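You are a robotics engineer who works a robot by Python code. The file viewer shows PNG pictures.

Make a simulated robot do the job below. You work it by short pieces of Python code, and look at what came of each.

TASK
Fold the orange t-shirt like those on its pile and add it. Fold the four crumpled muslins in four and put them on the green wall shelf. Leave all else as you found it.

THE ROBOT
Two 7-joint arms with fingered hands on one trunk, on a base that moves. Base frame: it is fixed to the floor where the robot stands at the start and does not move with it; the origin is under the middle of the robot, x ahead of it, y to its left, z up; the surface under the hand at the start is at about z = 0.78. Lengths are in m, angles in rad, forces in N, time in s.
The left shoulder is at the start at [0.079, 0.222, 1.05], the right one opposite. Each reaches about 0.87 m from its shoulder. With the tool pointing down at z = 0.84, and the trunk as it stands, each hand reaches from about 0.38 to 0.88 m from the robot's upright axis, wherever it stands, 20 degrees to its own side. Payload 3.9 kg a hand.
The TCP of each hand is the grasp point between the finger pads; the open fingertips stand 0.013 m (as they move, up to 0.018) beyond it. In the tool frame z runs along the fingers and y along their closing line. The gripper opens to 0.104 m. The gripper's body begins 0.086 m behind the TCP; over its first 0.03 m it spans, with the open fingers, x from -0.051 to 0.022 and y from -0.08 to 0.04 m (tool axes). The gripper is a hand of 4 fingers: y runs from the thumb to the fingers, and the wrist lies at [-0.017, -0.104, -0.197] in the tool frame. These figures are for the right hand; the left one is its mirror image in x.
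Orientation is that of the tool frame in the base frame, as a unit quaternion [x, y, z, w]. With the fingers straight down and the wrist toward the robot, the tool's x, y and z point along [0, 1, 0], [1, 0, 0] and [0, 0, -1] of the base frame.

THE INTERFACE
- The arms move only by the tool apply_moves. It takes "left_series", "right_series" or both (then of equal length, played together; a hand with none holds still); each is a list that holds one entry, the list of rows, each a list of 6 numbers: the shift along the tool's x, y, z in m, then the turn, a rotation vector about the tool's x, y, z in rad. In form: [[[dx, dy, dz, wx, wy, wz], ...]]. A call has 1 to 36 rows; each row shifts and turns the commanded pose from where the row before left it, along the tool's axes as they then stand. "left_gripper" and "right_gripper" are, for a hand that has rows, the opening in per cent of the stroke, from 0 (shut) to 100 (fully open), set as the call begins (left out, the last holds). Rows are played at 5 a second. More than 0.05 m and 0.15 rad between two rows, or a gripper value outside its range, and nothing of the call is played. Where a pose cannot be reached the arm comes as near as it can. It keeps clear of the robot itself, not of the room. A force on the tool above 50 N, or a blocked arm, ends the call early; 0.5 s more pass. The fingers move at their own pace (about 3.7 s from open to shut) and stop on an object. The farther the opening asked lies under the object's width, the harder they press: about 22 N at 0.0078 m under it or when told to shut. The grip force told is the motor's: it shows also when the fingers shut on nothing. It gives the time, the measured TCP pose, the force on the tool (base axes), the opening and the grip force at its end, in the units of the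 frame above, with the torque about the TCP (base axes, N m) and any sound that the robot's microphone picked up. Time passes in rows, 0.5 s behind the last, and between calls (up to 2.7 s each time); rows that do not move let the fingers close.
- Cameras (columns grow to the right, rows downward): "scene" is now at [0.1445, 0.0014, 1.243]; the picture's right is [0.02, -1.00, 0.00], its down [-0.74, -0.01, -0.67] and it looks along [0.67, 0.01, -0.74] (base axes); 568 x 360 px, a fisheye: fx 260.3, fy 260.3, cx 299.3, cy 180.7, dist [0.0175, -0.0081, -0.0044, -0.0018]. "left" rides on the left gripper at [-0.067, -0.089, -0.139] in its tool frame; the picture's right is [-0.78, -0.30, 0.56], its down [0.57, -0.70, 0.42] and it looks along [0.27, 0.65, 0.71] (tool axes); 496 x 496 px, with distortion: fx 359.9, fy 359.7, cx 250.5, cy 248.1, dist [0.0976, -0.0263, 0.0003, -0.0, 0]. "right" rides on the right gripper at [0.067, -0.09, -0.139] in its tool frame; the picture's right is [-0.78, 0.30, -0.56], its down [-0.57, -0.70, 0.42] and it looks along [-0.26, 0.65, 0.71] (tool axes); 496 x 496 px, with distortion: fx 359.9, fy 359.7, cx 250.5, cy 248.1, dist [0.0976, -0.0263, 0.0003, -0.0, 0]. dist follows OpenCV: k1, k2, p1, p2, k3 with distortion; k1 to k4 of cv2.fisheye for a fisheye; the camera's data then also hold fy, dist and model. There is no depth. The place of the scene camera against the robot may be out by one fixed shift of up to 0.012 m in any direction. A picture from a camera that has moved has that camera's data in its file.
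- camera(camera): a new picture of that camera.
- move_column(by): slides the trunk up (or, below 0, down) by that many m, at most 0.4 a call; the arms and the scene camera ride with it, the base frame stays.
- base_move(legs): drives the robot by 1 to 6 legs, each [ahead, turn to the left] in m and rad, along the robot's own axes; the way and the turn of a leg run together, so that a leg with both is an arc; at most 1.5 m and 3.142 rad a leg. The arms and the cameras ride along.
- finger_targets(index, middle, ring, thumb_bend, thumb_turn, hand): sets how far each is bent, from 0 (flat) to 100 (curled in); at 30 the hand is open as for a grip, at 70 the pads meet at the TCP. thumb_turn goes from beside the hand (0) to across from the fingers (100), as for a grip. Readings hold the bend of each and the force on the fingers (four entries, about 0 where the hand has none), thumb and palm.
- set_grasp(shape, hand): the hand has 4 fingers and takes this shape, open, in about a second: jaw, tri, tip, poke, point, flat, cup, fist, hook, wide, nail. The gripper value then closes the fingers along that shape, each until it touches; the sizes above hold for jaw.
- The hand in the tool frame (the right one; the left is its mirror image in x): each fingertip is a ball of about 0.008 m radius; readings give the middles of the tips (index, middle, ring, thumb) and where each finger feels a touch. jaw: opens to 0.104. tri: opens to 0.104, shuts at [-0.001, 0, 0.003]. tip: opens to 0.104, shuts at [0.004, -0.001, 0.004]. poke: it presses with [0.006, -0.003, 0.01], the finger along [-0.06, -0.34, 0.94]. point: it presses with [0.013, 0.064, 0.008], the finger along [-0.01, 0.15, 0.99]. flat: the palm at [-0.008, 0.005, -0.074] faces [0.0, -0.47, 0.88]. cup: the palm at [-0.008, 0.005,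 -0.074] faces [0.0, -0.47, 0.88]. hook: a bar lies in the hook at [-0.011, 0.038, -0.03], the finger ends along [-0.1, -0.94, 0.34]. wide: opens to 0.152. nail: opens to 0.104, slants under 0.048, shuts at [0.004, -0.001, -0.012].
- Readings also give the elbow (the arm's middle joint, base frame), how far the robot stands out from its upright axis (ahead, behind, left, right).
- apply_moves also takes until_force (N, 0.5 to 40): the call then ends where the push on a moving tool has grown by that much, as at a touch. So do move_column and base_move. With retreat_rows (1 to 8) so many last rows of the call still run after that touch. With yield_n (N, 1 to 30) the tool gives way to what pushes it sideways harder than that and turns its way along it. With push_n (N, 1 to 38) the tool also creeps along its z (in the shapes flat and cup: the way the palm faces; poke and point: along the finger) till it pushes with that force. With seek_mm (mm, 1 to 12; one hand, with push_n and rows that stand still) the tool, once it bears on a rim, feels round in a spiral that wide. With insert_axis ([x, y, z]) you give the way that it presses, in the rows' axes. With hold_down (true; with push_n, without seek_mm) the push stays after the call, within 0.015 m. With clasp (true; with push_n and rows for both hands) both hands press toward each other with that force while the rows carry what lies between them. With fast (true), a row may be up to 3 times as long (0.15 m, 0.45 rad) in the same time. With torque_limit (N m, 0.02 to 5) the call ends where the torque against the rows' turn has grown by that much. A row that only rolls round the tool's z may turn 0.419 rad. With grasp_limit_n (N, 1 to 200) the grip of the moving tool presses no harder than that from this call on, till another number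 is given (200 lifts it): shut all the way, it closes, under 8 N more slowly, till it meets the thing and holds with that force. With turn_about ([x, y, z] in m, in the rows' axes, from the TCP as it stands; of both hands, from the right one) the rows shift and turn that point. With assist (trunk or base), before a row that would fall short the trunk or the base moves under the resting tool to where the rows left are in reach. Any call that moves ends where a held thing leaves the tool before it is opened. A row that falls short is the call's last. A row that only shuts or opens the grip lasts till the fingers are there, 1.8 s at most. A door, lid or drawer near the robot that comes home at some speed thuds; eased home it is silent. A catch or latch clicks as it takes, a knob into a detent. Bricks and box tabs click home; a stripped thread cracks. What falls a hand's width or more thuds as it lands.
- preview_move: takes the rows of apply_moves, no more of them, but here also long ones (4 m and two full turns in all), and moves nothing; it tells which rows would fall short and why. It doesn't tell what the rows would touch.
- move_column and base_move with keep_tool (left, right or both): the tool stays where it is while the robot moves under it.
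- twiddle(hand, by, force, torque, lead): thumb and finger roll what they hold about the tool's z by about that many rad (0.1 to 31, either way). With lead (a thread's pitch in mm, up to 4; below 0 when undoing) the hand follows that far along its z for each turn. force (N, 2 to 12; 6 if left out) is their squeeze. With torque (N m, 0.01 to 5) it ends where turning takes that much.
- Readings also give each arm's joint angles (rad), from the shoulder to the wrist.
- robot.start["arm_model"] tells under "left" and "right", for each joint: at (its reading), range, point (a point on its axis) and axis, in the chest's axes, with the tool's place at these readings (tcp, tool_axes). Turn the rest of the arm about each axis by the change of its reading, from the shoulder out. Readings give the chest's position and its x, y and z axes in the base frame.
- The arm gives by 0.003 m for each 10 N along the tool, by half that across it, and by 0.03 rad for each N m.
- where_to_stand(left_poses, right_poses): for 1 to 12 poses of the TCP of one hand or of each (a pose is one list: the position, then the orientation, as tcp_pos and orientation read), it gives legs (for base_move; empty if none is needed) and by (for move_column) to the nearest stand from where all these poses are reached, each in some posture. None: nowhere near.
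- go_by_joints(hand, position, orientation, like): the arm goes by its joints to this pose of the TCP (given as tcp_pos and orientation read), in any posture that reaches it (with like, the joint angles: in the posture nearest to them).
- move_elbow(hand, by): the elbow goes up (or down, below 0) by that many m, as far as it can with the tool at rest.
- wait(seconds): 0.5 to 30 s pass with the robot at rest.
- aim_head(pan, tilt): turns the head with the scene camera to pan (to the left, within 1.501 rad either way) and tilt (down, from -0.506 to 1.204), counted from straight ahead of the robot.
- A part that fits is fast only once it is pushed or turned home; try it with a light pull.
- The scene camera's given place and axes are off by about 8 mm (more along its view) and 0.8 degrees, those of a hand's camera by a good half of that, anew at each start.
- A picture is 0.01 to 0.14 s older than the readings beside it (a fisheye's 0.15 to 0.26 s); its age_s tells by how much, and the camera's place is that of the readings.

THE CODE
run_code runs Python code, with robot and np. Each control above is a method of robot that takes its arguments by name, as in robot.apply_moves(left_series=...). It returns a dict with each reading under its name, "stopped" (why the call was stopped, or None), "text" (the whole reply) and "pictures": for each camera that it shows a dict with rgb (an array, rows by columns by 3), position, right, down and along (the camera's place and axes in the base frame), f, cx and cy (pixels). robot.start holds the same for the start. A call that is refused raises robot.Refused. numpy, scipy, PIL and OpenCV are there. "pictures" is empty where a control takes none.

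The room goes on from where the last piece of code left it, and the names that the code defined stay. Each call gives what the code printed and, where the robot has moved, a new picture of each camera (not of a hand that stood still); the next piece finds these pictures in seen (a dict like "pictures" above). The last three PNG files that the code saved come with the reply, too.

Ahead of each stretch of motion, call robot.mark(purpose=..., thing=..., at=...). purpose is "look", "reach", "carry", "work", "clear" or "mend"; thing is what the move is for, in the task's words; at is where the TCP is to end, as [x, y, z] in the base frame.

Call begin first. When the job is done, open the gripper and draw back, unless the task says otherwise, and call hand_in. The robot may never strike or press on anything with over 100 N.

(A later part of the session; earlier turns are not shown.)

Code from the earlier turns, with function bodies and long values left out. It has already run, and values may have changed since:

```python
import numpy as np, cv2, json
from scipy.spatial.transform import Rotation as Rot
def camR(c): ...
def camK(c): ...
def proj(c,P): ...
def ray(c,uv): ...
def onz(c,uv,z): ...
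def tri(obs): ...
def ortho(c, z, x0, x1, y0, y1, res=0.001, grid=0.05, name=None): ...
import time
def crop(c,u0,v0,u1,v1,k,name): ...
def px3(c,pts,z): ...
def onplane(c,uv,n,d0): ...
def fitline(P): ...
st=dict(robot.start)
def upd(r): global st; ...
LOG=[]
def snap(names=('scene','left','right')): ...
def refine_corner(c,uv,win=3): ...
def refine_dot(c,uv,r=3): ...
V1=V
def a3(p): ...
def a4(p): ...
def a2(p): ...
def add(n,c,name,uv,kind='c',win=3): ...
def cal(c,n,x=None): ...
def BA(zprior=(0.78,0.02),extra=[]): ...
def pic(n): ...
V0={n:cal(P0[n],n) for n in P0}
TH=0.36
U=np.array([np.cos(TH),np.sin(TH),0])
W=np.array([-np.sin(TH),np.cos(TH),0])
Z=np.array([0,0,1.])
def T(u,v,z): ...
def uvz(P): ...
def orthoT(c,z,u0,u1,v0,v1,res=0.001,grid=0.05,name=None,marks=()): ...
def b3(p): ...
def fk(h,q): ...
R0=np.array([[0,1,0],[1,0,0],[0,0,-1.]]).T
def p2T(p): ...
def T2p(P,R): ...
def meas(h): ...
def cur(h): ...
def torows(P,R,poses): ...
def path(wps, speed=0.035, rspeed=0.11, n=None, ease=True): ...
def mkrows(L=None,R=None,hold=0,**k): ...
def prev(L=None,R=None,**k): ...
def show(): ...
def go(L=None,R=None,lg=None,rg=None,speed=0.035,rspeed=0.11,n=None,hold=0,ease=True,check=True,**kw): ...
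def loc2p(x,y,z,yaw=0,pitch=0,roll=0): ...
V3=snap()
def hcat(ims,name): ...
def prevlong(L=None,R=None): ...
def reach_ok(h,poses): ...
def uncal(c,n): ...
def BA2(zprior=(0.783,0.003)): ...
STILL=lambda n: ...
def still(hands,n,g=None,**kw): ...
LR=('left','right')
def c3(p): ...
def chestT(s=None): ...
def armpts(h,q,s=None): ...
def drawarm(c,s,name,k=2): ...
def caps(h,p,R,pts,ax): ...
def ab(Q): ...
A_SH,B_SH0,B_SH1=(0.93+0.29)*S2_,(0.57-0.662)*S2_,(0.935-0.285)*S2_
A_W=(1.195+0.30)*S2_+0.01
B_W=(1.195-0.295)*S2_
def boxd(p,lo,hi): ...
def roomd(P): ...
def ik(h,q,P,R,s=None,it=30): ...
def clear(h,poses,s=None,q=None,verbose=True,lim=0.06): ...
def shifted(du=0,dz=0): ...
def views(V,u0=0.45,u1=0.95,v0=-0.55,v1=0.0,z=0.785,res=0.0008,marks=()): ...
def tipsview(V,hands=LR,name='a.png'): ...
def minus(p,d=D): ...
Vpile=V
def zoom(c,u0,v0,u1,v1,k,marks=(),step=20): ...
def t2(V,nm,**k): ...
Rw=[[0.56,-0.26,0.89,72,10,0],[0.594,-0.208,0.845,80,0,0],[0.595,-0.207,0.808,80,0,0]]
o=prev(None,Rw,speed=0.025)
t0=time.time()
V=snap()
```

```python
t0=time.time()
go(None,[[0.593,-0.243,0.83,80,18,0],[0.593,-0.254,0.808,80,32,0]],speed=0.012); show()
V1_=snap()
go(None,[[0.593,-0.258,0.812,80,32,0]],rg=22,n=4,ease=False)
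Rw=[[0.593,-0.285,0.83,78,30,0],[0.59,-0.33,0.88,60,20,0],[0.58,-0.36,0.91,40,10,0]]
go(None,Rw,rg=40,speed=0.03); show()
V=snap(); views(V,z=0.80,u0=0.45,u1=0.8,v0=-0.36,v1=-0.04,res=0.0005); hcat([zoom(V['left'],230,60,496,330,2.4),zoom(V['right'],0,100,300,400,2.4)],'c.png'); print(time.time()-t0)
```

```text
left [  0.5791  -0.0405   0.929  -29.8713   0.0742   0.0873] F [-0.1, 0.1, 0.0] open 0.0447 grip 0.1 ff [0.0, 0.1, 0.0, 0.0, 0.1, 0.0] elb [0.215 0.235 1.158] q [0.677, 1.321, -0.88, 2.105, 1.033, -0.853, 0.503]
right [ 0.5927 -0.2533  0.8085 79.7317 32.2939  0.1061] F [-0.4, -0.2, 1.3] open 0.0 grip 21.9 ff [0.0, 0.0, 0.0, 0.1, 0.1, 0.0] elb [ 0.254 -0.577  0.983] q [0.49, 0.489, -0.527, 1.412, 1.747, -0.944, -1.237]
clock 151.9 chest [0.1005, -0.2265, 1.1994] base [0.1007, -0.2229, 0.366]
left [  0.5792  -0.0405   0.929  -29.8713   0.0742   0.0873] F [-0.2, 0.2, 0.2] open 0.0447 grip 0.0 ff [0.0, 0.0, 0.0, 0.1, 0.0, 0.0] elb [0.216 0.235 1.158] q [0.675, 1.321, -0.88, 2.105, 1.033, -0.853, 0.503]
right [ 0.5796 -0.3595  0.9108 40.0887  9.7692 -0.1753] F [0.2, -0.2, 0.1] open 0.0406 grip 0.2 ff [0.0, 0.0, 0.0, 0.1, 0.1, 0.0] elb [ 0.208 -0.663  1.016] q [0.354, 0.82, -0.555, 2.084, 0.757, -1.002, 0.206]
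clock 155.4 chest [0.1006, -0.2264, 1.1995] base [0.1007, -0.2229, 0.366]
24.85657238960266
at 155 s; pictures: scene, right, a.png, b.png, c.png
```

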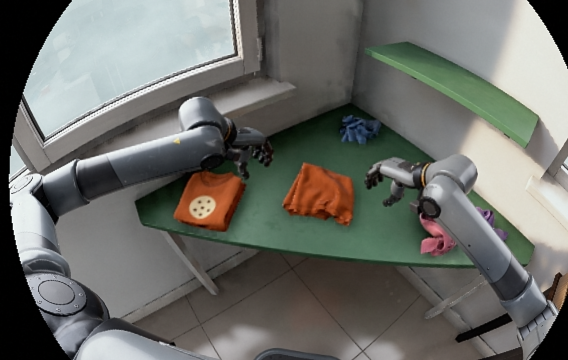

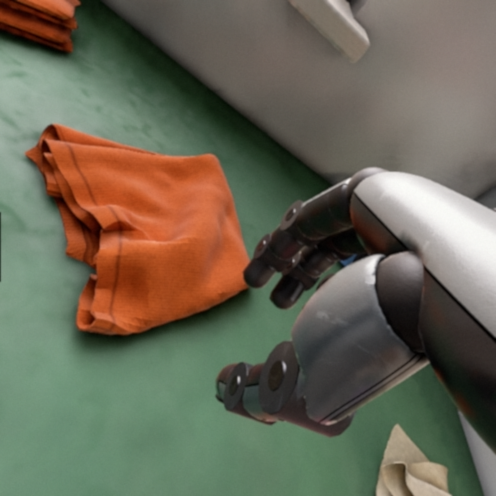

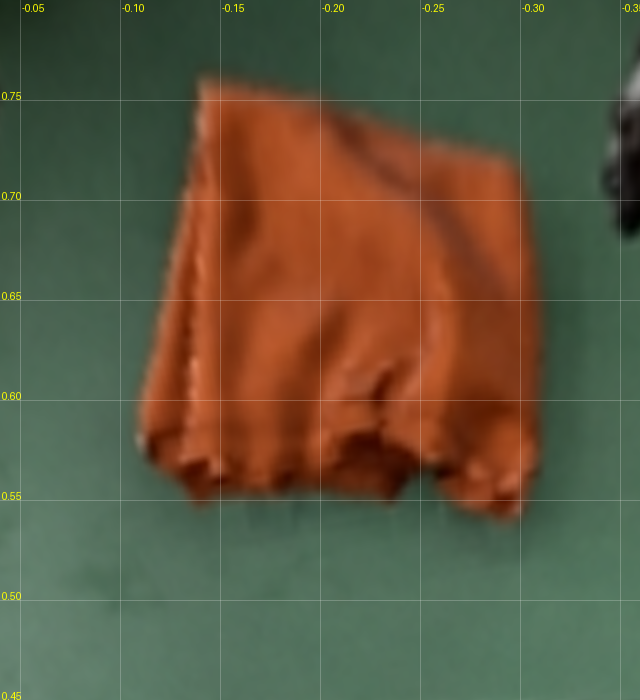

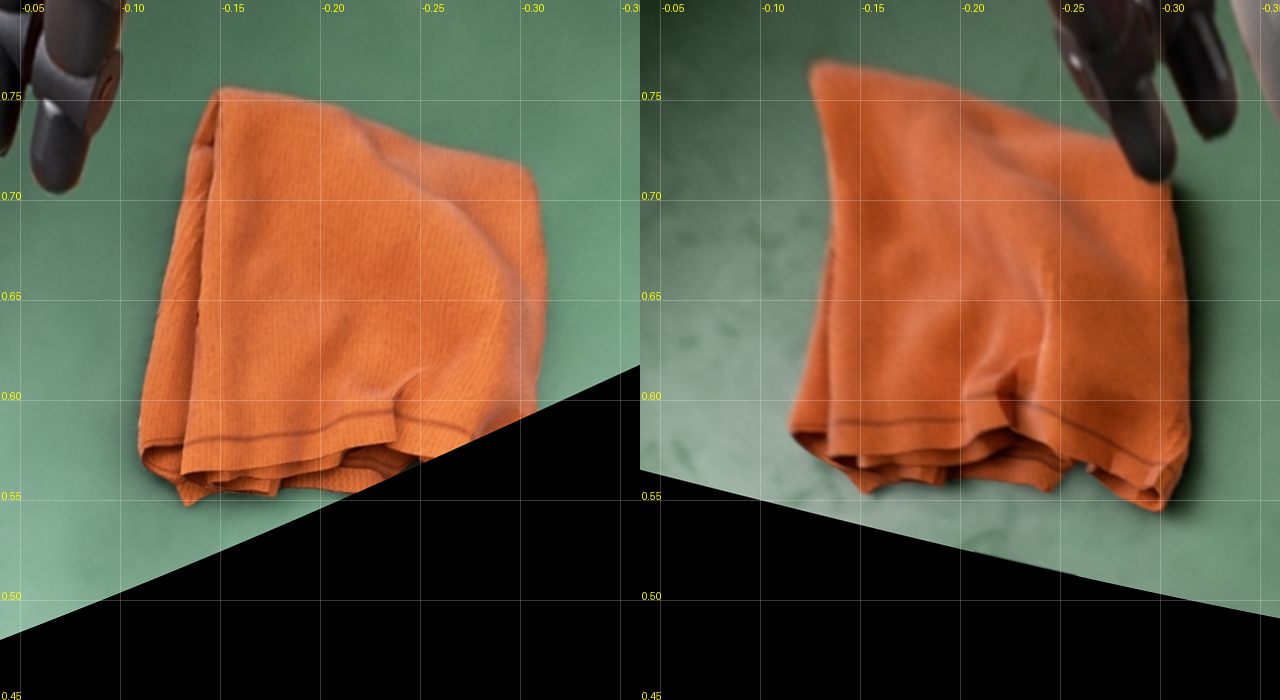

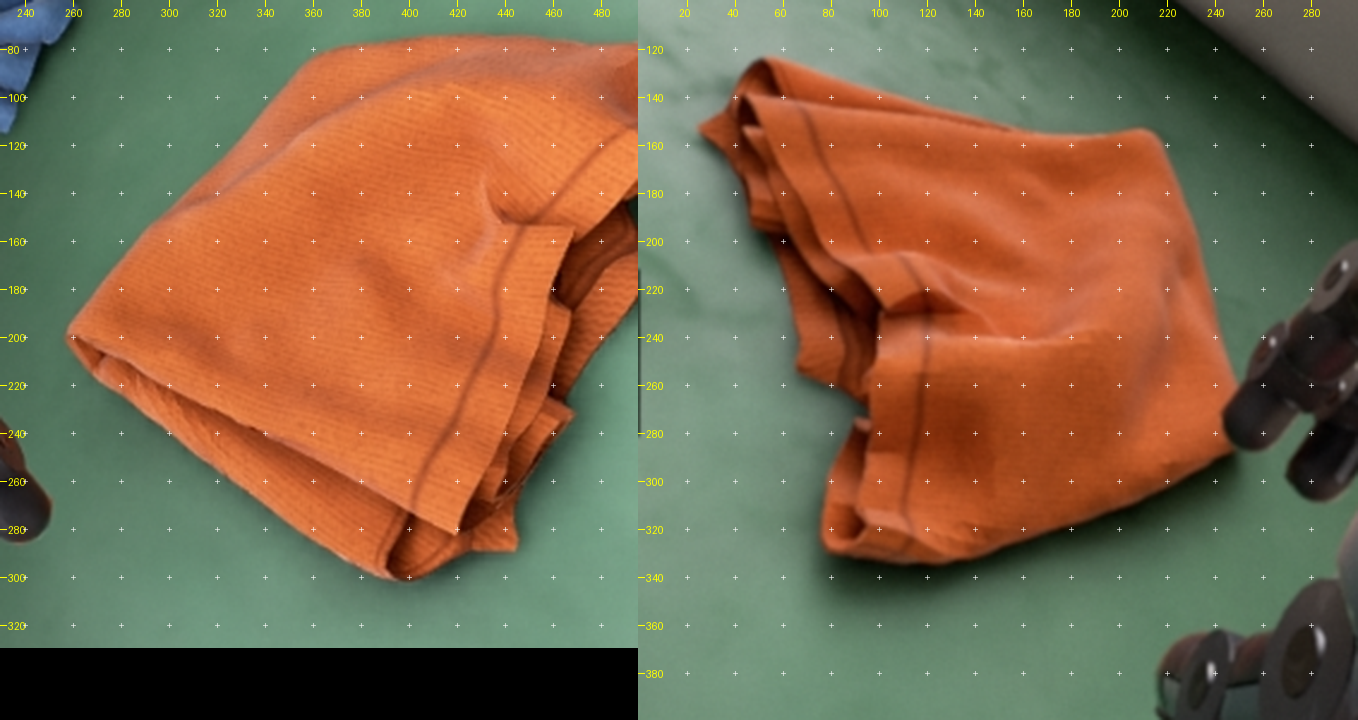

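```python
hcat([zoom(V3['left'],60,10,170,120,5,step=10),zoom(V['right'],270,0,400,110,5,step=10),zoom(V['scene'],260,65,320,115,10,step=10)],'a.png')
hcat([orthoT(V['scene'],0.818,0.42,0.7,-0.03,0.25,0.0005,0.05),orthoT(V1_['right'],0.818,0.42,0.7,-0.03,0.25,0.0005,0.05)],'b.png')
def grips(F,psi,theta,half=0.051,yaw=20,roll=6,yl=None):
    Rp=Rot.from_euler('ZY',[np.radians(psi)+TH,-np.radians(theta)]).as_matrix(); out={}
    for h,sg in(('left',1),('right',-1)):
        y=yaw if (h=='right' or yl is None) else yl
        R=Rp@Rot.from_euler('ZX',[np.radians(-sg*y),np.radians(-sg*roll)]).as_matrix()@R0
        out[h]=T2p(T(*F)+Rp@np.array([0,sg*half,0]),R)
    return out
def stand(du=0,dv=0,dth=0,dz=0):
    s=dict(st); c,Rc=chestT(); s['chest position']=c+U*du+W*dv+Z*dz; s['chest axes']=(Rot.from_rotvec([0,0,np.radians(dth)]).as_matrix()@Rc).T; return s
def virt(p,s):
    # pose that is, to the robot as it stands, what p would be to the robot at stand s
    P,R=p2T(p); c,Rc=chestT(); c2,Rc2=chestT(s); M=Rc@Rc2.T
    return T2p(c+M@(P-c2),M@R)
seq=[((0.724,-0.217,0.86),-12,-10),((0.724,-0.217,0.798),-12,-15),((0.70,-0.21,0.9),-10,0),((0.64,-0.17,1.02),-5,20),((0.61,0.0,1.03),0,35),((0.625,0.085,1.0),0,42),((0.56,0.10,0.925),0,48),((0.478,0.108,0.84),0,55)]
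G=[grips(*x) for x in seq]
for du,dth in((0.07,0),(0.07,15),(0.07,25)):
    s2=stand(du,0,dth); print(du,dth)
    prevlong([virt(g['left'],s2) for g in G],[virt(g['right'],s2) for g in G])
    for h in LR:
        q,_=ik(h,st[h+'_joint angles'],*p2T(G[0][h]),s2,100); clear(h,path({h:[g[h] for g in G]})[h],s2,q)
```

```text
0.07 0
["right hand would fall short: row 8 (row 8: the arm would meet the robot's body; short by 0.05 m and 0.052 rad; the last pose is in reach with the trunk moved by -0.15 m; with assist the robot looks for a place from which the rows are in reach)"]
left ikerr 0.000 {'lsill': (0.047, 'finger', 19)}
right ikerr 0.000 {}
0.07 15
['every row is in reach']
left ikerr 0.000 {'lsill': (0.047, 'finger', 19)}
right ikerr 0.000 {}
0.07 25
['left hand would fall short: row 1, 2 (row 1: the arm is stretched; short by 0.006 m and 0.0 rad; another posture of the arm reaches the last pose; with assist the robot looks for a place from which the rows are in reach)']
left ikerr 0.126 {'lsill': (0.047, 'finger', 19), 'table': (0.048, 'finger', 2)}
right ikerr 0.000 {}
at 155 s; pictures: scene, a.png, b.png
```

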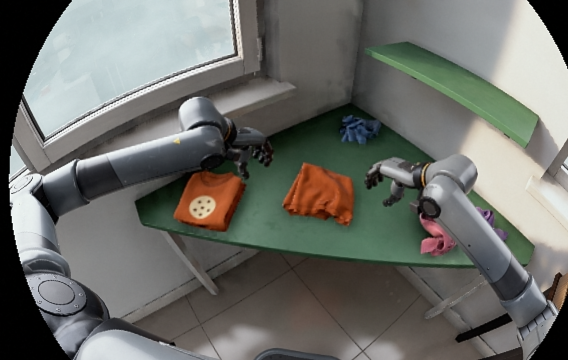

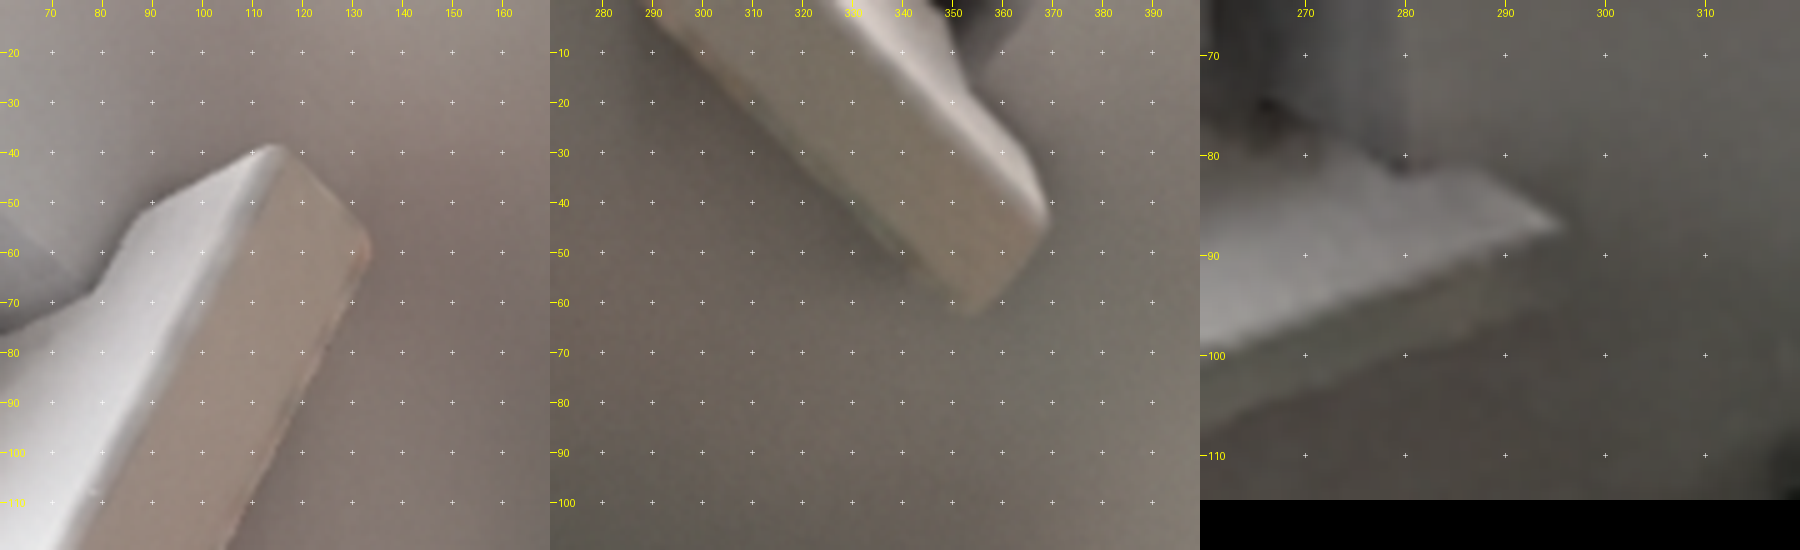

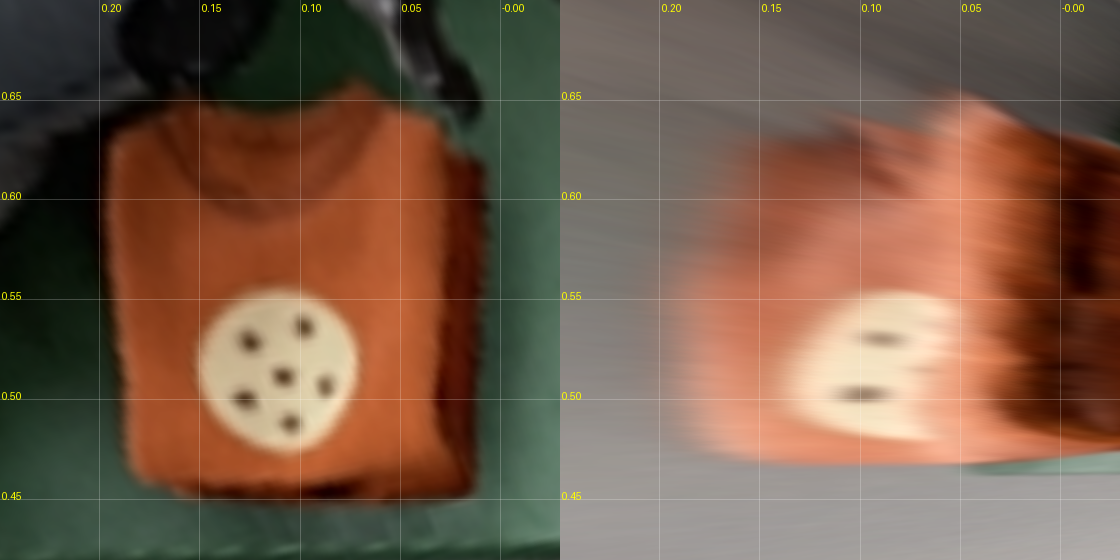

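```python
for nm,a,b,c_ in[('sill top',(115,38.5),(369,44),(295.5,87)),('sill bottom',(134,59),(354,63),(293,95))]:
    P,e=tri([(V3['left'],np.array(a,float)),(V['right'],np.array(b,float)),(V['scene'],np.array(c_,float))]); print(nm,uvz(P),ab(uvz(P)),B_W,e)
Vs=[x for x in LOG if 'scene' in x]
def logo(c):
    uv=proj(c,T(0.513,0.106,0.818)); return refine_dot(c,uv,2)
P,e=tri([(c,logo(c)) for c in (V0['scene'],V1['scene'],Vpile['scene'],V['scene'],Vs[-9]['scene'],Vs[-8]['scene'])]); print('logo',uvz(P),e)
t0=time.time()
robot.mark(purpose='reach',thing='orange t-shirt',at=list(T(0.735,-0.167,0.80)))
s2=stand(0.07,0,15)
for h in LR: clear(h,[T2p(*armpts(h,st[h+'_joint angles'],s2)[:2])],s2)
```

```text
sill top [ 0.9357 -0.0819  0.9785] (np.float64(0.719544881852749), np.float64(0.6037750404879363)) 0.636396103067893 [array([ 1. , -2.1]), array([-2.6,  0.3]), array([-0.1, -0.5])]
sill bottom [ 0.9391 -0.0782  0.949 ] (np.float64(0.7193004033727003), np.float64(0.6087475033943716)) 0.636396103067893 [array([0.4, 0.3]), array([-5.6, -0.3]), array([ 1.5, -1.6])]
logo [0.5087 0.1026 0.8257] [array([-0.9, -0.1]), array([-0.3,  0.4]), array([-0., -0.]), array([ 0.7, -0.4]), array([-0.2,  1.2]), array([ 0.7, -0.5])]
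left ikerr 0.000 {'lsill': (0.046, 'finger', 0)}
right ikerr 0.000 {}
at 155 s; pictures: none, as the robot has not moved
```

```python
t0=time.time()
upd(robot.base_move(legs=[[0.07,0.262]]))
upd(robot.aim_head(pan=0.0,tilt=0.88))
g1=grips((0.70,-0.212,0.89),-12,-5,half=0.062); g2=grips((0.724,-0.217,0.85),-12,-13)
o=prev([g1['left'],g2['left']],[g1['right'],g2['right']],speed=0.03)
for h in LR: q,c=clear(h,o[h])
go([g1['left'],g2['left']],[g1['right'],g2['right']],lg=42,rg=42,speed=0.03); show()
V=snap(); views(V,z=0.805,u0=0.5,u1=0.85,v0=-0.38,v1=-0.06,res=0.0005); print(time.time()-t0)
```

```text
14 rows: ['every row is in reach']
left ikerr 0.000 {'lsill': (0.045, 'finger', 0)}
right ikerr 0.000 {}
left [  0.7341  -0.1677   0.8502 -32.728  -12.0816 -10.5541] F [-0.2, -0.2, 0.5] open 0.0439 grip 0.0 ff [0.1, 0.0, 0.1, 0.0, 0.0, 0.0] elb [0.383 0.029 1.113] q [1.229, 0.15, -1.107, 0.848, 1.318, -1.028, 0.063]
right [  0.7131  -0.2671   0.8501   8.5071 -12.0812  10.5602] F [-0.1, -0.2, -0.2] open 0.0433 grip 0.1 ff [0.1, 0.0, 0.0, 0.1, 0.1, 0.0] elb [ 0.383 -0.531  0.983] q [0.387, 0.586, -0.428, 1.766, 0.543, -1.395, 0.794]
clock 161.5 chest [0.1627, -0.1923, 1.1993] base [0.1626, -0.1904, 0.635]
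6.605688095092773
at 162 s; pictures: scene, right, left, a.png, b.png
```

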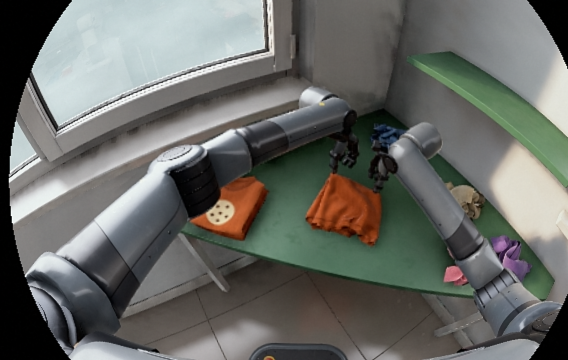

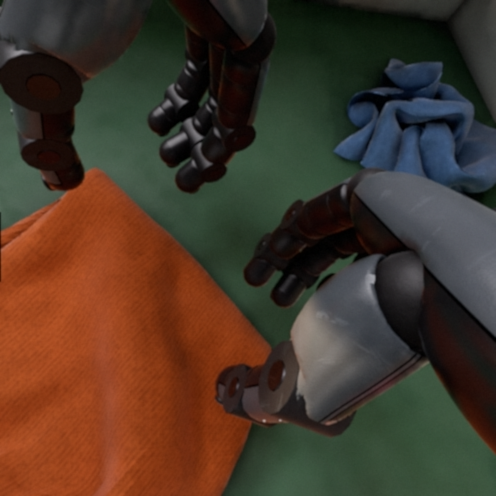

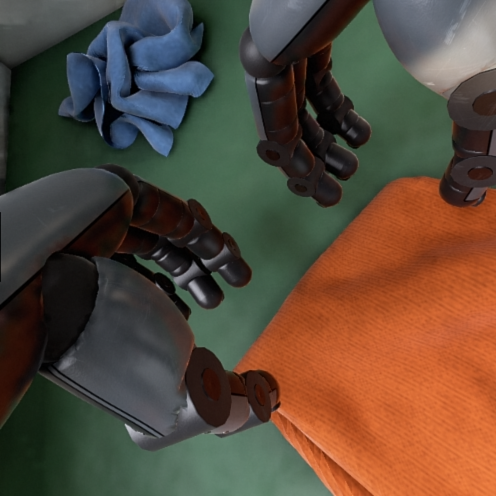

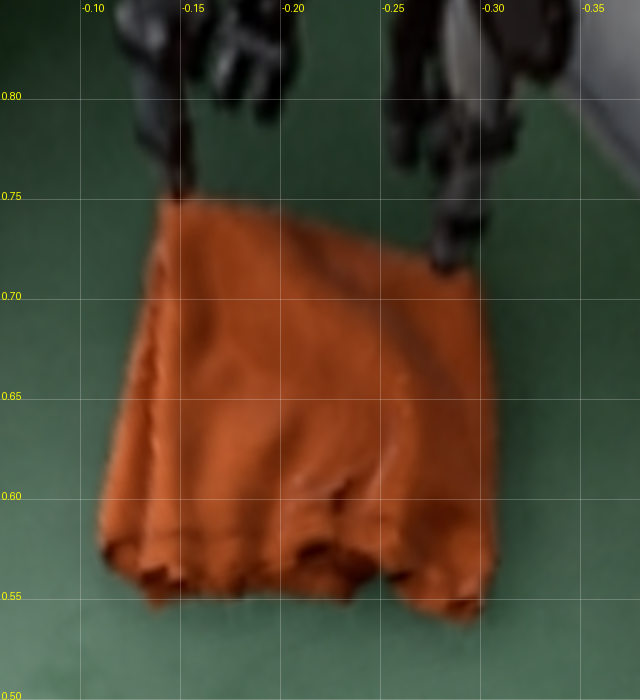

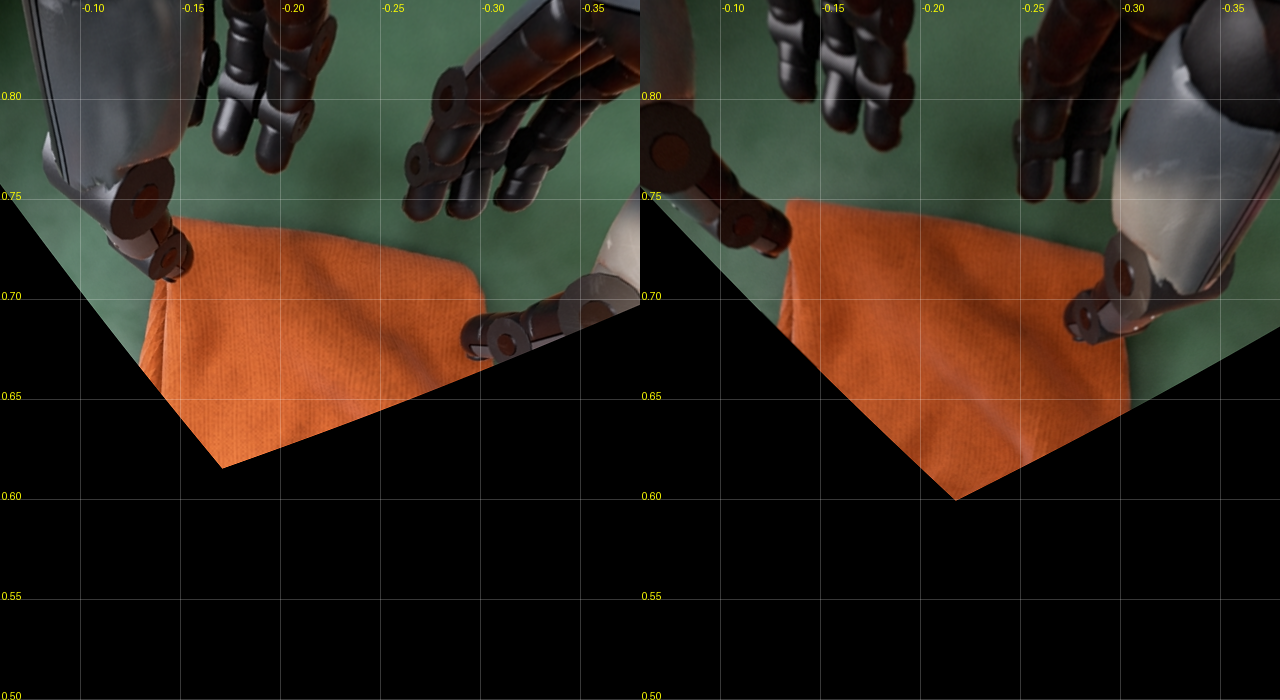

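```python
t0=time.time()
ZTIP={'left':0.7893,'right':0.7908}
def tipsat(h,p,tips=None):
    P,R=p2T(p); return uvz(P+np.array(st[h+'_fingertips'] if tips is None else tips)@R.T)
g=grips((0.7225,-0.2215,0.8),-12,-15)
for h in LR:
    g[h][2]+=ZTIP[h]+0.0005-tipsat(h,g[h])[:,2].min(); print(h,g[h],tipsat(h,g[h]))
go([g['left']],[g['right']],speed=0.015); show()
Va=snap(LR)
robot.mark(purpose='carry',thing='orange t-shirt',at=list(T(0.478,0.158,0.84)))
g2={h:g[h]-np.array([0,0,0.004,0,0,0]) for h in LR}
go([g2['left']],[g2['right']],lg=0,rg=0,n=9,ease=False,hold=1); show()
V=snap(); tipsview(Va,name='a.png'); tipsview(V,name='b.png'); print(time.time()-t0,st['left_fingertips'],st['right_fingertips'])
```

```text
left [  0.7331  -0.1716   0.803  -32.6469 -14.0761 -11.2362] [[ 0.7522 -0.1951  0.7936]
 [ 0.7617 -0.1772  0.7898]
 [ 0.7729 -0.1606  0.7899]
 [ 0.7076 -0.1553  0.8081]]
right [  0.7119  -0.2714   0.8055   8.6469 -14.0761  11.2362] [[ 0.7389 -0.2577  0.796 ]
 [ 0.7396 -0.2776  0.7927]
 [ 0.7423 -0.2985  0.7913]
 [ 0.6826 -0.2755  0.8106]]
left [  0.7334  -0.1718   0.8022 -32.4462 -14.1108 -11.1657] F [0.0, 0.1, 0.3] open 0.0439 grip 0.2 ff [0.1, 0.1, 0.0, 0.0, 0.1, 0.0] elb [ 0.385 -0.044  1.122] q [1.319, -0.091, -1.211, 0.365, 1.559, -0.946, -0.176]
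right [  0.7119  -0.2723   0.8057   8.7276 -14.1529  11.4088] F [0.1, -0.2, -0.1] open 0.0434 grip 0.0 ff [0.1, 0.1, 0.0, 0.0, 0.1, 0.0] elb [ 0.376 -0.528  0.976] q [0.36, 0.565, -0.447, 1.676, 0.548, -1.312, 0.761]
clock 163.2 chest [0.1632, -0.1926, 1.1989] base [0.1626, -0.1904, 0.635]
left [  0.7315  -0.1706   0.8008 -32.2824 -14.0397 -11.2197] F [0.4, -1.3, 1.9] open 0.0 grip 22.1 ff [0.1, 0.0, 0.0, 0.0, 0.0, 0.0] elb [ 0.385 -0.037  1.121] q [1.306, -0.065, -1.237, 0.414, 1.56, -0.935, -0.15]
right [  0.7122  -0.2711   0.8033   8.5957 -13.9559  10.8234] F [0.0, 0.2, 3.8] open 0.0 grip 22.5 ff [0.0, 0.0, 0.0, 0.1, 0.1, 0.1] elb [ 0.377 -0.526  0.977] q [0.363, 0.56, -0.457, 1.662, 0.532, -1.304, 0.763]
clock 167.9 chest [0.1623, -0.1927, 1.2007] base [0.1627, -0.1904, 0.635]
33.95966911315918 [[-0.0065, 0.005, 0.0046], [0.0112, 0.0048, 0.0038], [0.0287, 0.0013, -0.0008], [0.0003, -0.0118, 0.0036]] [[0.0072, 0.0047, 0.0044], [-0.0114, 0.0076, 0.0059], [-0.0293, 0.0, 0.0007], [-0.0009, -0.01, 0.0029]]
at 168 s; pictures: scene, right, left, a.png, b.png
```

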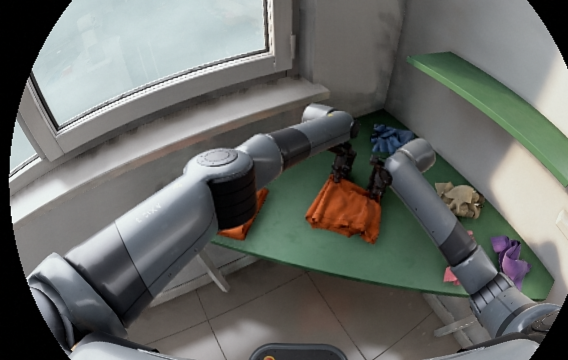

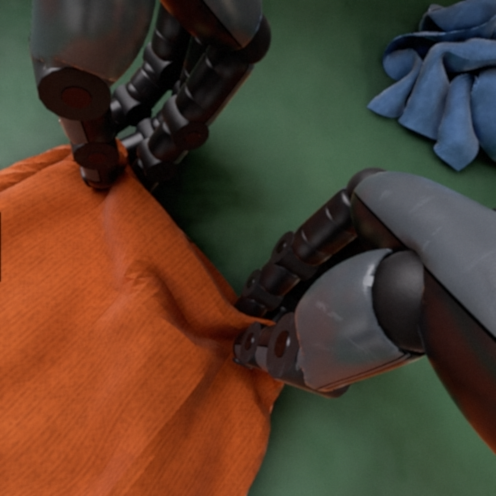

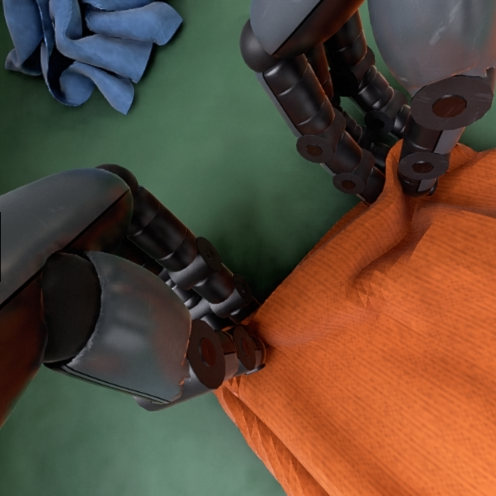

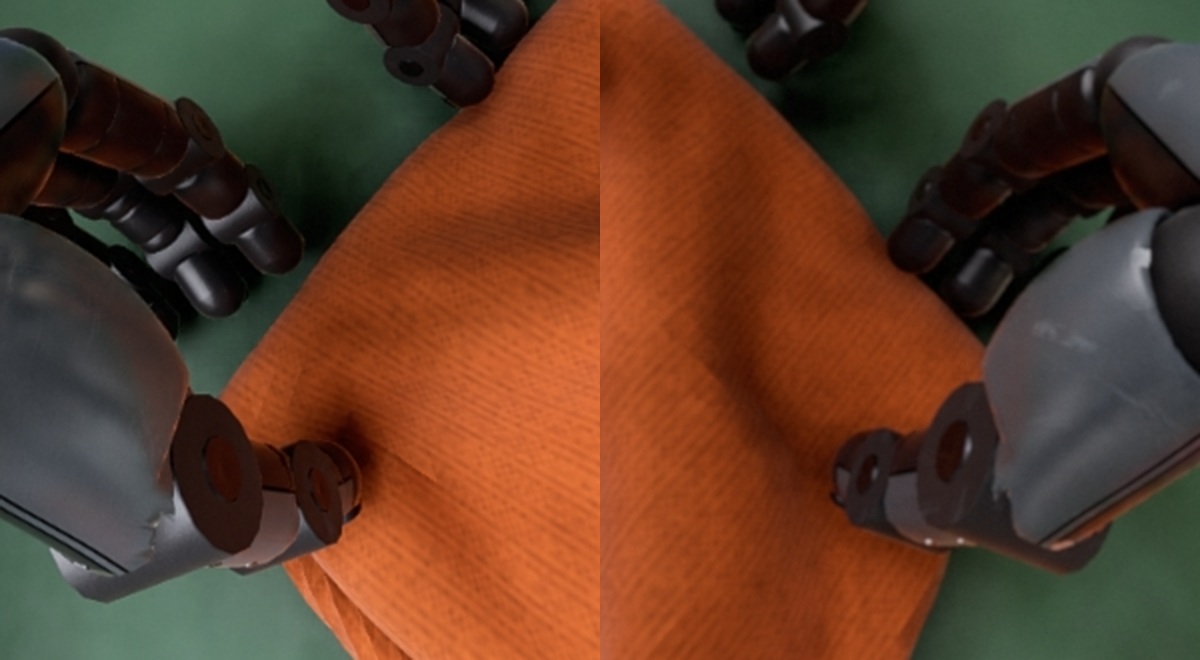

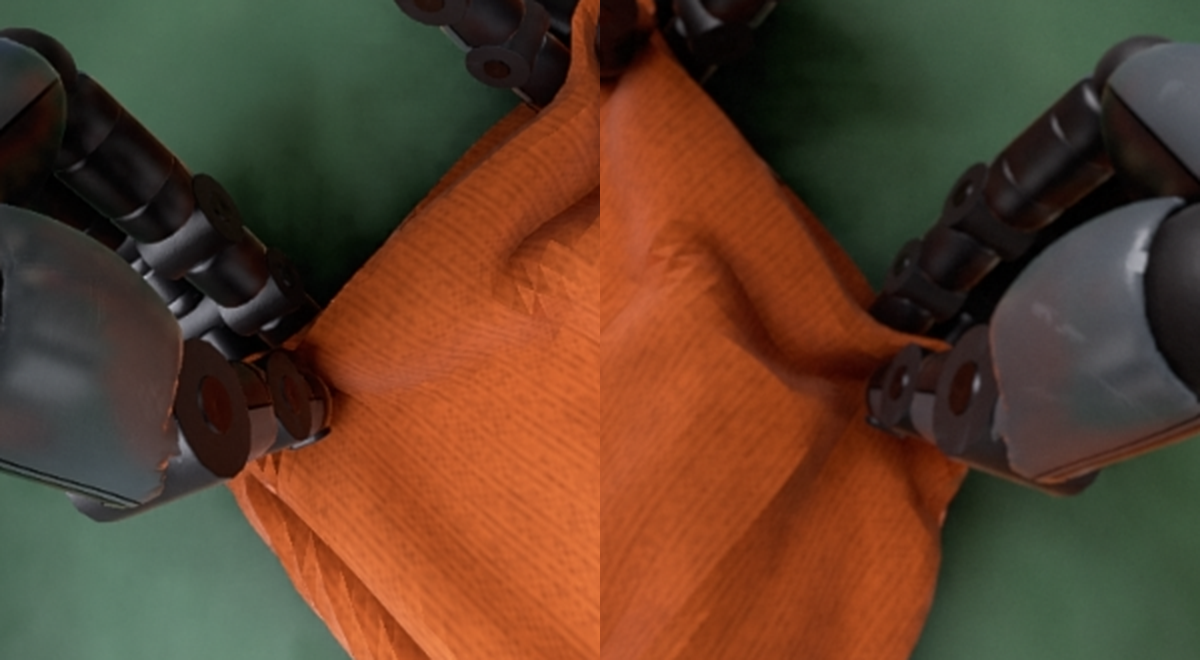

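```python
t0=time.time()
def gseq(seq,**k):
    G=[grips(*x,**k) for x in seq]; return [g['left'] for g in G],[g['right'] for g in G]
Lw,Rw=gseq([((0.71,-0.218,0.85),-12,-9),((0.675,-0.205,0.94),-10,3),((0.63,-0.16,1.03),-4,18),((0.61,-0.06,1.045),0,30)],half=0.053)
o=prev(Lw,Rw,speed=0.025)
for h in LR: q,c=clear(h,o[h])
go(Lw,Rw,speed=0.025); show()
V=snap(); zoom(V['scene'],180,80,380,260,5).save('a.png'); print(time.time()-t0)
```

```text
17 rows: ['every row is in reach']
left ikerr 0.000 {}
right ikerr 0.000 {}
left [  0.6132  -0.0071   1.0441 -22.9544  27.8448   5.0048] F [0.4, -0.9, 0.1] open 0.0 grip 21.7 ff [0.1, 0.0, 0.0, 0.1, 0.0, 0.0] elb [0.169 0.281 1.172] q [0.813, 1.325, -1.028, 2.278, 0.367, -0.585, 1.037]
right [ 0.611  -0.1126  1.0428 22.332  27.8425 -5.158 ] F [-0.4, 1.1, 0.0] open 0.0 grip 22.0 ff [0.0, 0.0, 0.1, 0.1, 0.1, 0.1] elb [ 0.419 -0.482  0.995] q [0.59, 0.508, -0.899, 2.222, -0.216, -1.578, 1.011]
clock 171.8 chest [0.1627, -0.192, 1.1994] base [0.1626, -0.1904, 0.635]
27.850998878479004
at 172 s; pictures: scene, right, left, a.png
```

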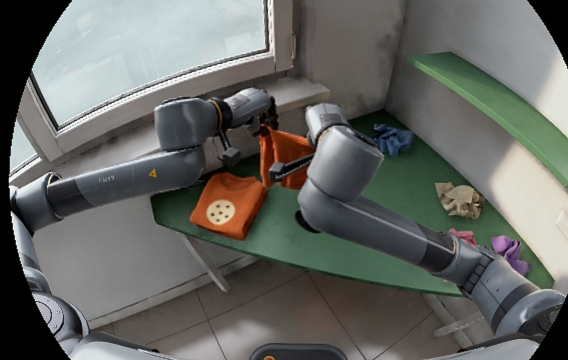

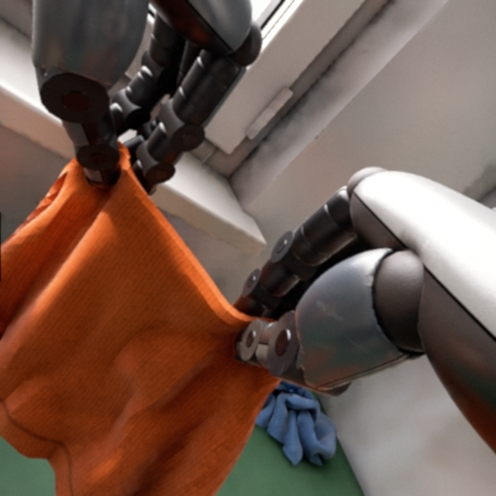

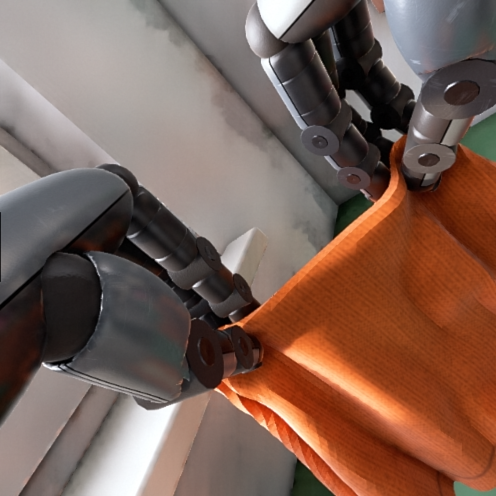

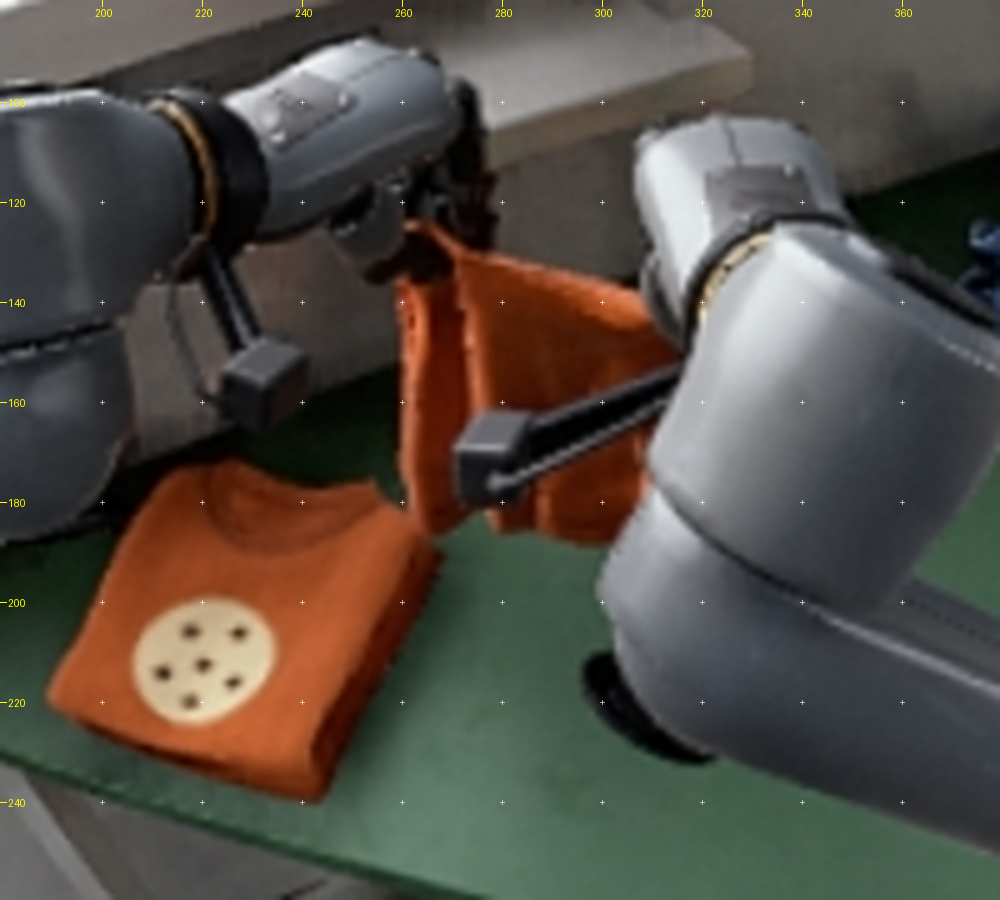

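```python
t2(V,'hem notch',right=(48,460),left=(451,481))
for u in (0.6,0.62,0.64,0.66): print(u,uvz(onplane(V['scene'],[(264,186),(280,185),(297,188)],U,u)).round(3).tolist())
orthoT(V['scene'],0.822,0.42,0.7,-0.03,0.25,0.0005,0.05,'a.png')
hcat([zoom(V['right'],0,130,300,496,2),zoom(V['left'],196,130,496,496,2)],'b.png')
t2(V,'hem left',scene=(280,185),right=(2,425))
```

```text
hem notch [-0.3845 -0.0775  2.3881] [[np.float64(-1048.0), np.float64(-1460.0)], [np.float64(-1451.0), np.float64(-1481.0)]]
0.6 [[0.6, 0.011, 0.863], [0.6, -0.035, 0.884], [0.6, -0.079, 0.888]]
0.62 [[0.62, 0.021, 0.835], [0.62, -0.027, 0.857], [0.62, -0.073, 0.862]]
0.64 [[0.64, 0.032, 0.808], [0.64, -0.018, 0.831], [0.64, -0.068, 0.836]]
0.66 [[0.66, 0.043, 0.78], [0.66, -0.01, 0.804], [0.66, -0.062, 0.809]]
hem left [ 0.5292 -0.0683  0.9845] [[np.float64(1.7), np.float64(-1.7)], [np.float64(-19.0), np.float64(5.3)]]
at 172 s; pictures: a.png, b.png
```

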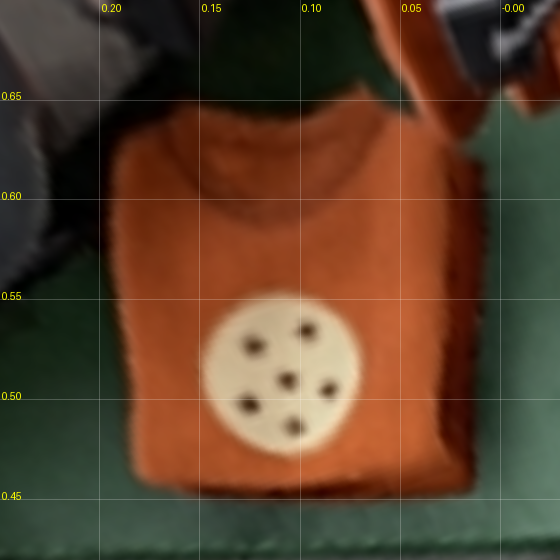

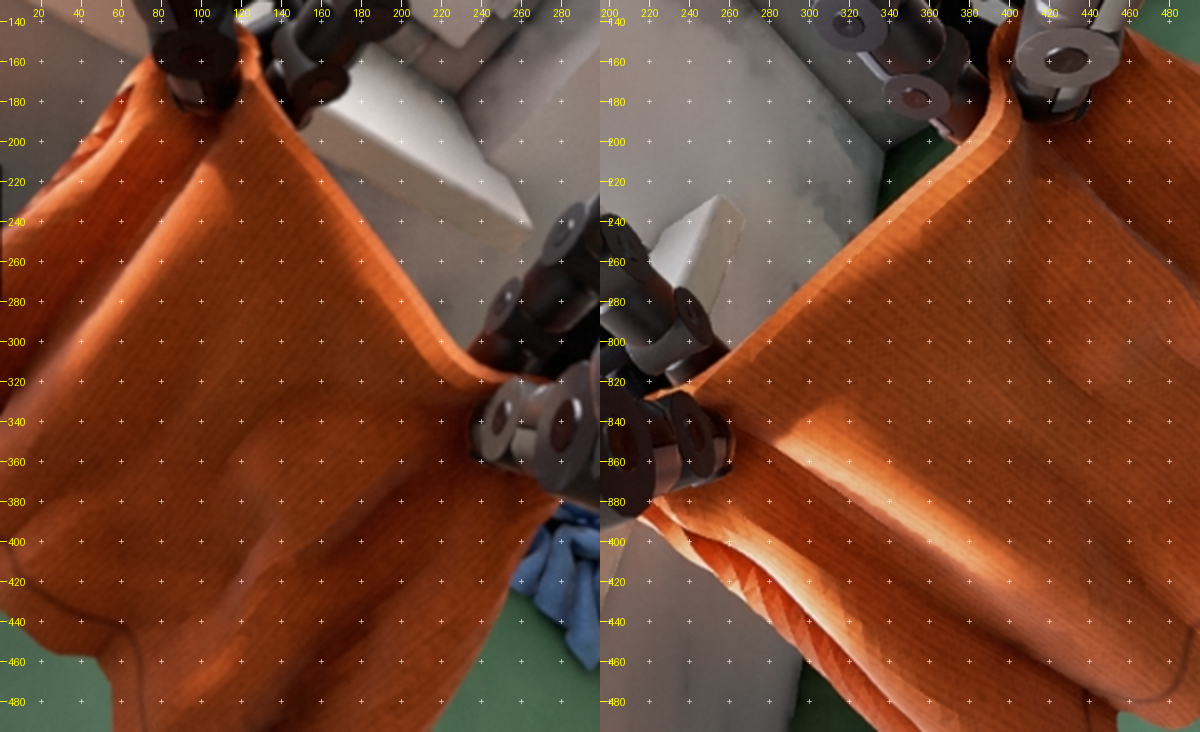

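```python
t0=time.time()
_old=roomd
def roomd(P):
    Q=uvz(P);a,b=ab(Q);z=Q[2]
    d={'shelf':boxd((a,b,z),(A_SH,B_SH0,1.128),(2,B_SH1,1.15)),'backwall':A_W-a,'leftwall':(B_W-b) if (z<0.97 or a>0.68) else B_W+0.06-b,
       'lsill':boxd((a,b,z),(-2,0.598,0.945),(0.725,2,0.982)),'rsill':boxd((a,b,z),(A_W-0.045,-2,0.94),(2,-0.11,0.985)),
       'bracket':min(boxd((a,b,z),(A_W-0.12,bb-0.012,1.03),(2,bb+0.012,1.13)) for bb in(B_SH0+0.06,B_SH1-0.07))}
    d['table']=boxd((Q[0],Q[1],z),(0.44,-0.98,0.75),(2,0.38,0.78))
    return d
robot.mark(purpose='carry',thing='orange t-shirt',at=list(T(0.474,0.161,0.845)))
Lw,Rw=gseq([((0.635,0.035,1.04),0,31),((0.65,0.088,1.008),0,32),((0.622,0.099,0.982),1,36),((0.555,0.107,0.922),1,45),((0.476,0.108,0.848),1,54)],half=0.053)
o=prev(Lw,Rw,speed=0.018)
for h in LR: q,c=clear(h,o[h]); print(c)
print([np.round(tipsat(h,o[h][-1]),3).tolist() for h in LR], max(ab(tipsat('left',p)[2])[1] for p in o['left']))
```

```text
25 rows: ['every row is in reach']
left ikerr 0.000 {'lsill': (0.047, 'finger', 14)}
0.047
right ikerr 0.000 {}
0.072
[[[0.481, 0.153, 0.848], [0.486, 0.169, 0.851], [0.483, 0.188, 0.856], [0.472, 0.165, 0.839]], [[0.481, 0.064, 0.849], [0.489, 0.049, 0.854], [0.486, 0.028, 0.854], [0.475, 0.051, 0.839]]] 0.5851425909282519
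at 172 s; pictures: scene
```

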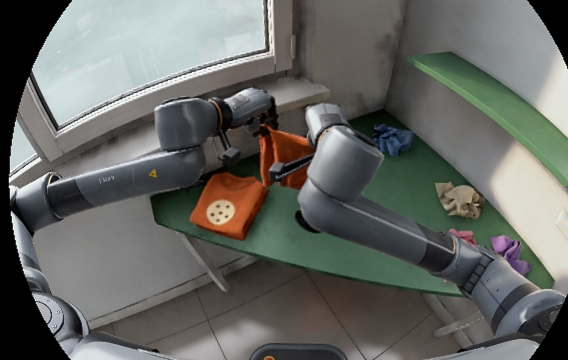

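```python
t0=time.time()
go(Lw,Rw,speed=0.018); show()
V=snap(); hcat([orthoT(V['scene'],0.84,0.42,0.7,-0.03,0.25,0.0005,0.05),zoom(V['scene'],170,140,290,260,4.7)],'a.png'); print(time.time()-t0)
```

```text
left [  0.4757   0.1614   0.8481 -30.9627  49.2474  19.4524] F [1.1, -0.4, 1.3] open 0.0 grip 22.0 ff [0.0, 0.1, 0.0, 0.0, 0.0, 0.1] elb [-0.053  0.163  1.01 ] q [-0.45, 0.813, -0.26, 1.861, -0.028, 0.44, 0.387]
right [  0.476    0.0537   0.8484  32.4964  49.6152 -18.7244] F [0.5, 0.8, -0.2] open 0.0 grip 21.9 ff [0.0, 0.0, 0.1, 0.0, 0.0, 0.0] elb [ 0.368 -0.343  0.967] q [0.656, 0.005, -1.653, 1.302, -0.871, -1.606, 1.688]
clock 178.2 chest [0.163, -0.1925, 1.2002] base [0.1627, -0.1904, 0.635]
39.95520234107971
at 178 s; pictures: scene, right, left, a.png
```

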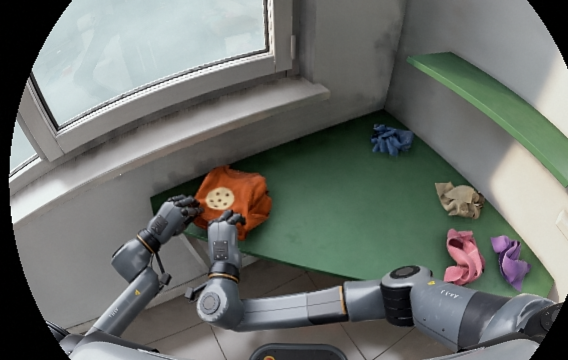

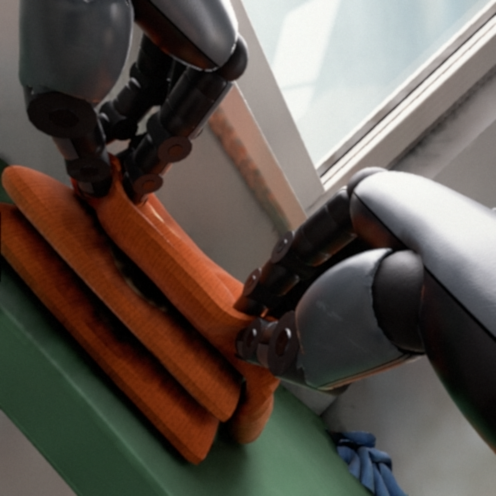

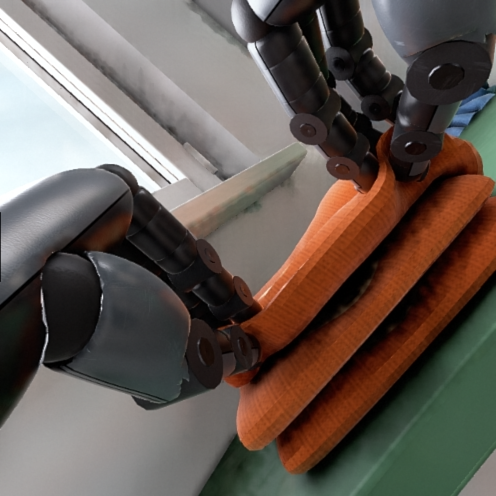

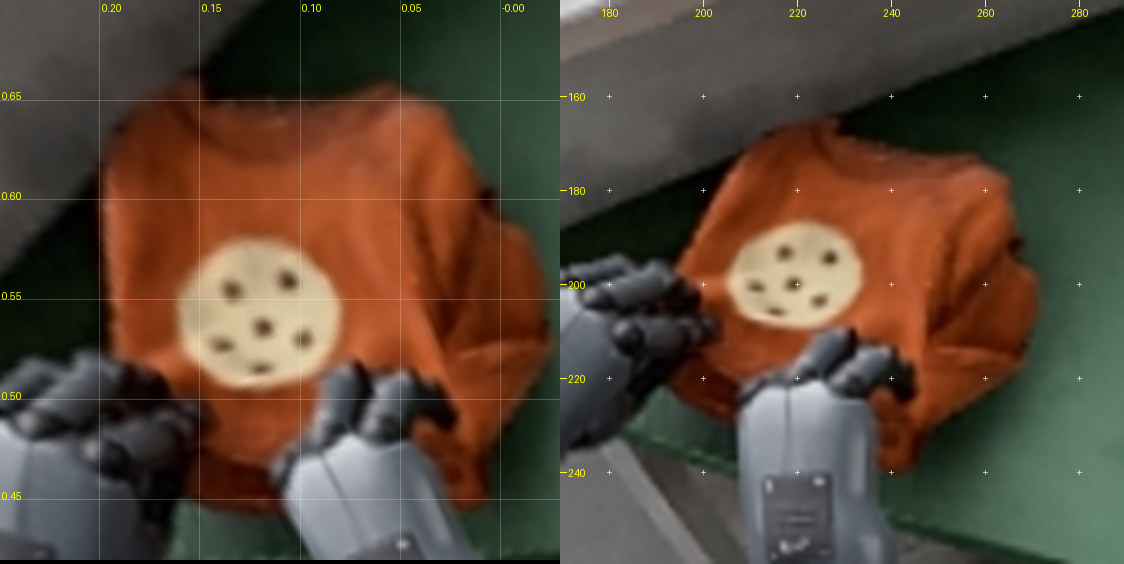

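```python
ims=[pic('scene')['rgb'].astype(float) for _ in range(4)]
c=dict(V['scene']); c['rgb']=np.clip((np.mean(ims,0)/255)**0.7*255,0,255).astype(np.uint8)
zoom(c,185,155,285,250,9,step=10).save('a.png')
def gam(c,g=0.6): d=dict(c); d['rgb']=np.clip((c['rgb']/255.)**g*255,0,255).astype(np.uint8); return d
hcat([zoom(gam(V['right']),0,140,320,480,2.4),zoom(gam(V['left']),200,110,496,480,2.2)],'b.png')
```

```text
at 178 s; pictures: a.png, b.png
```

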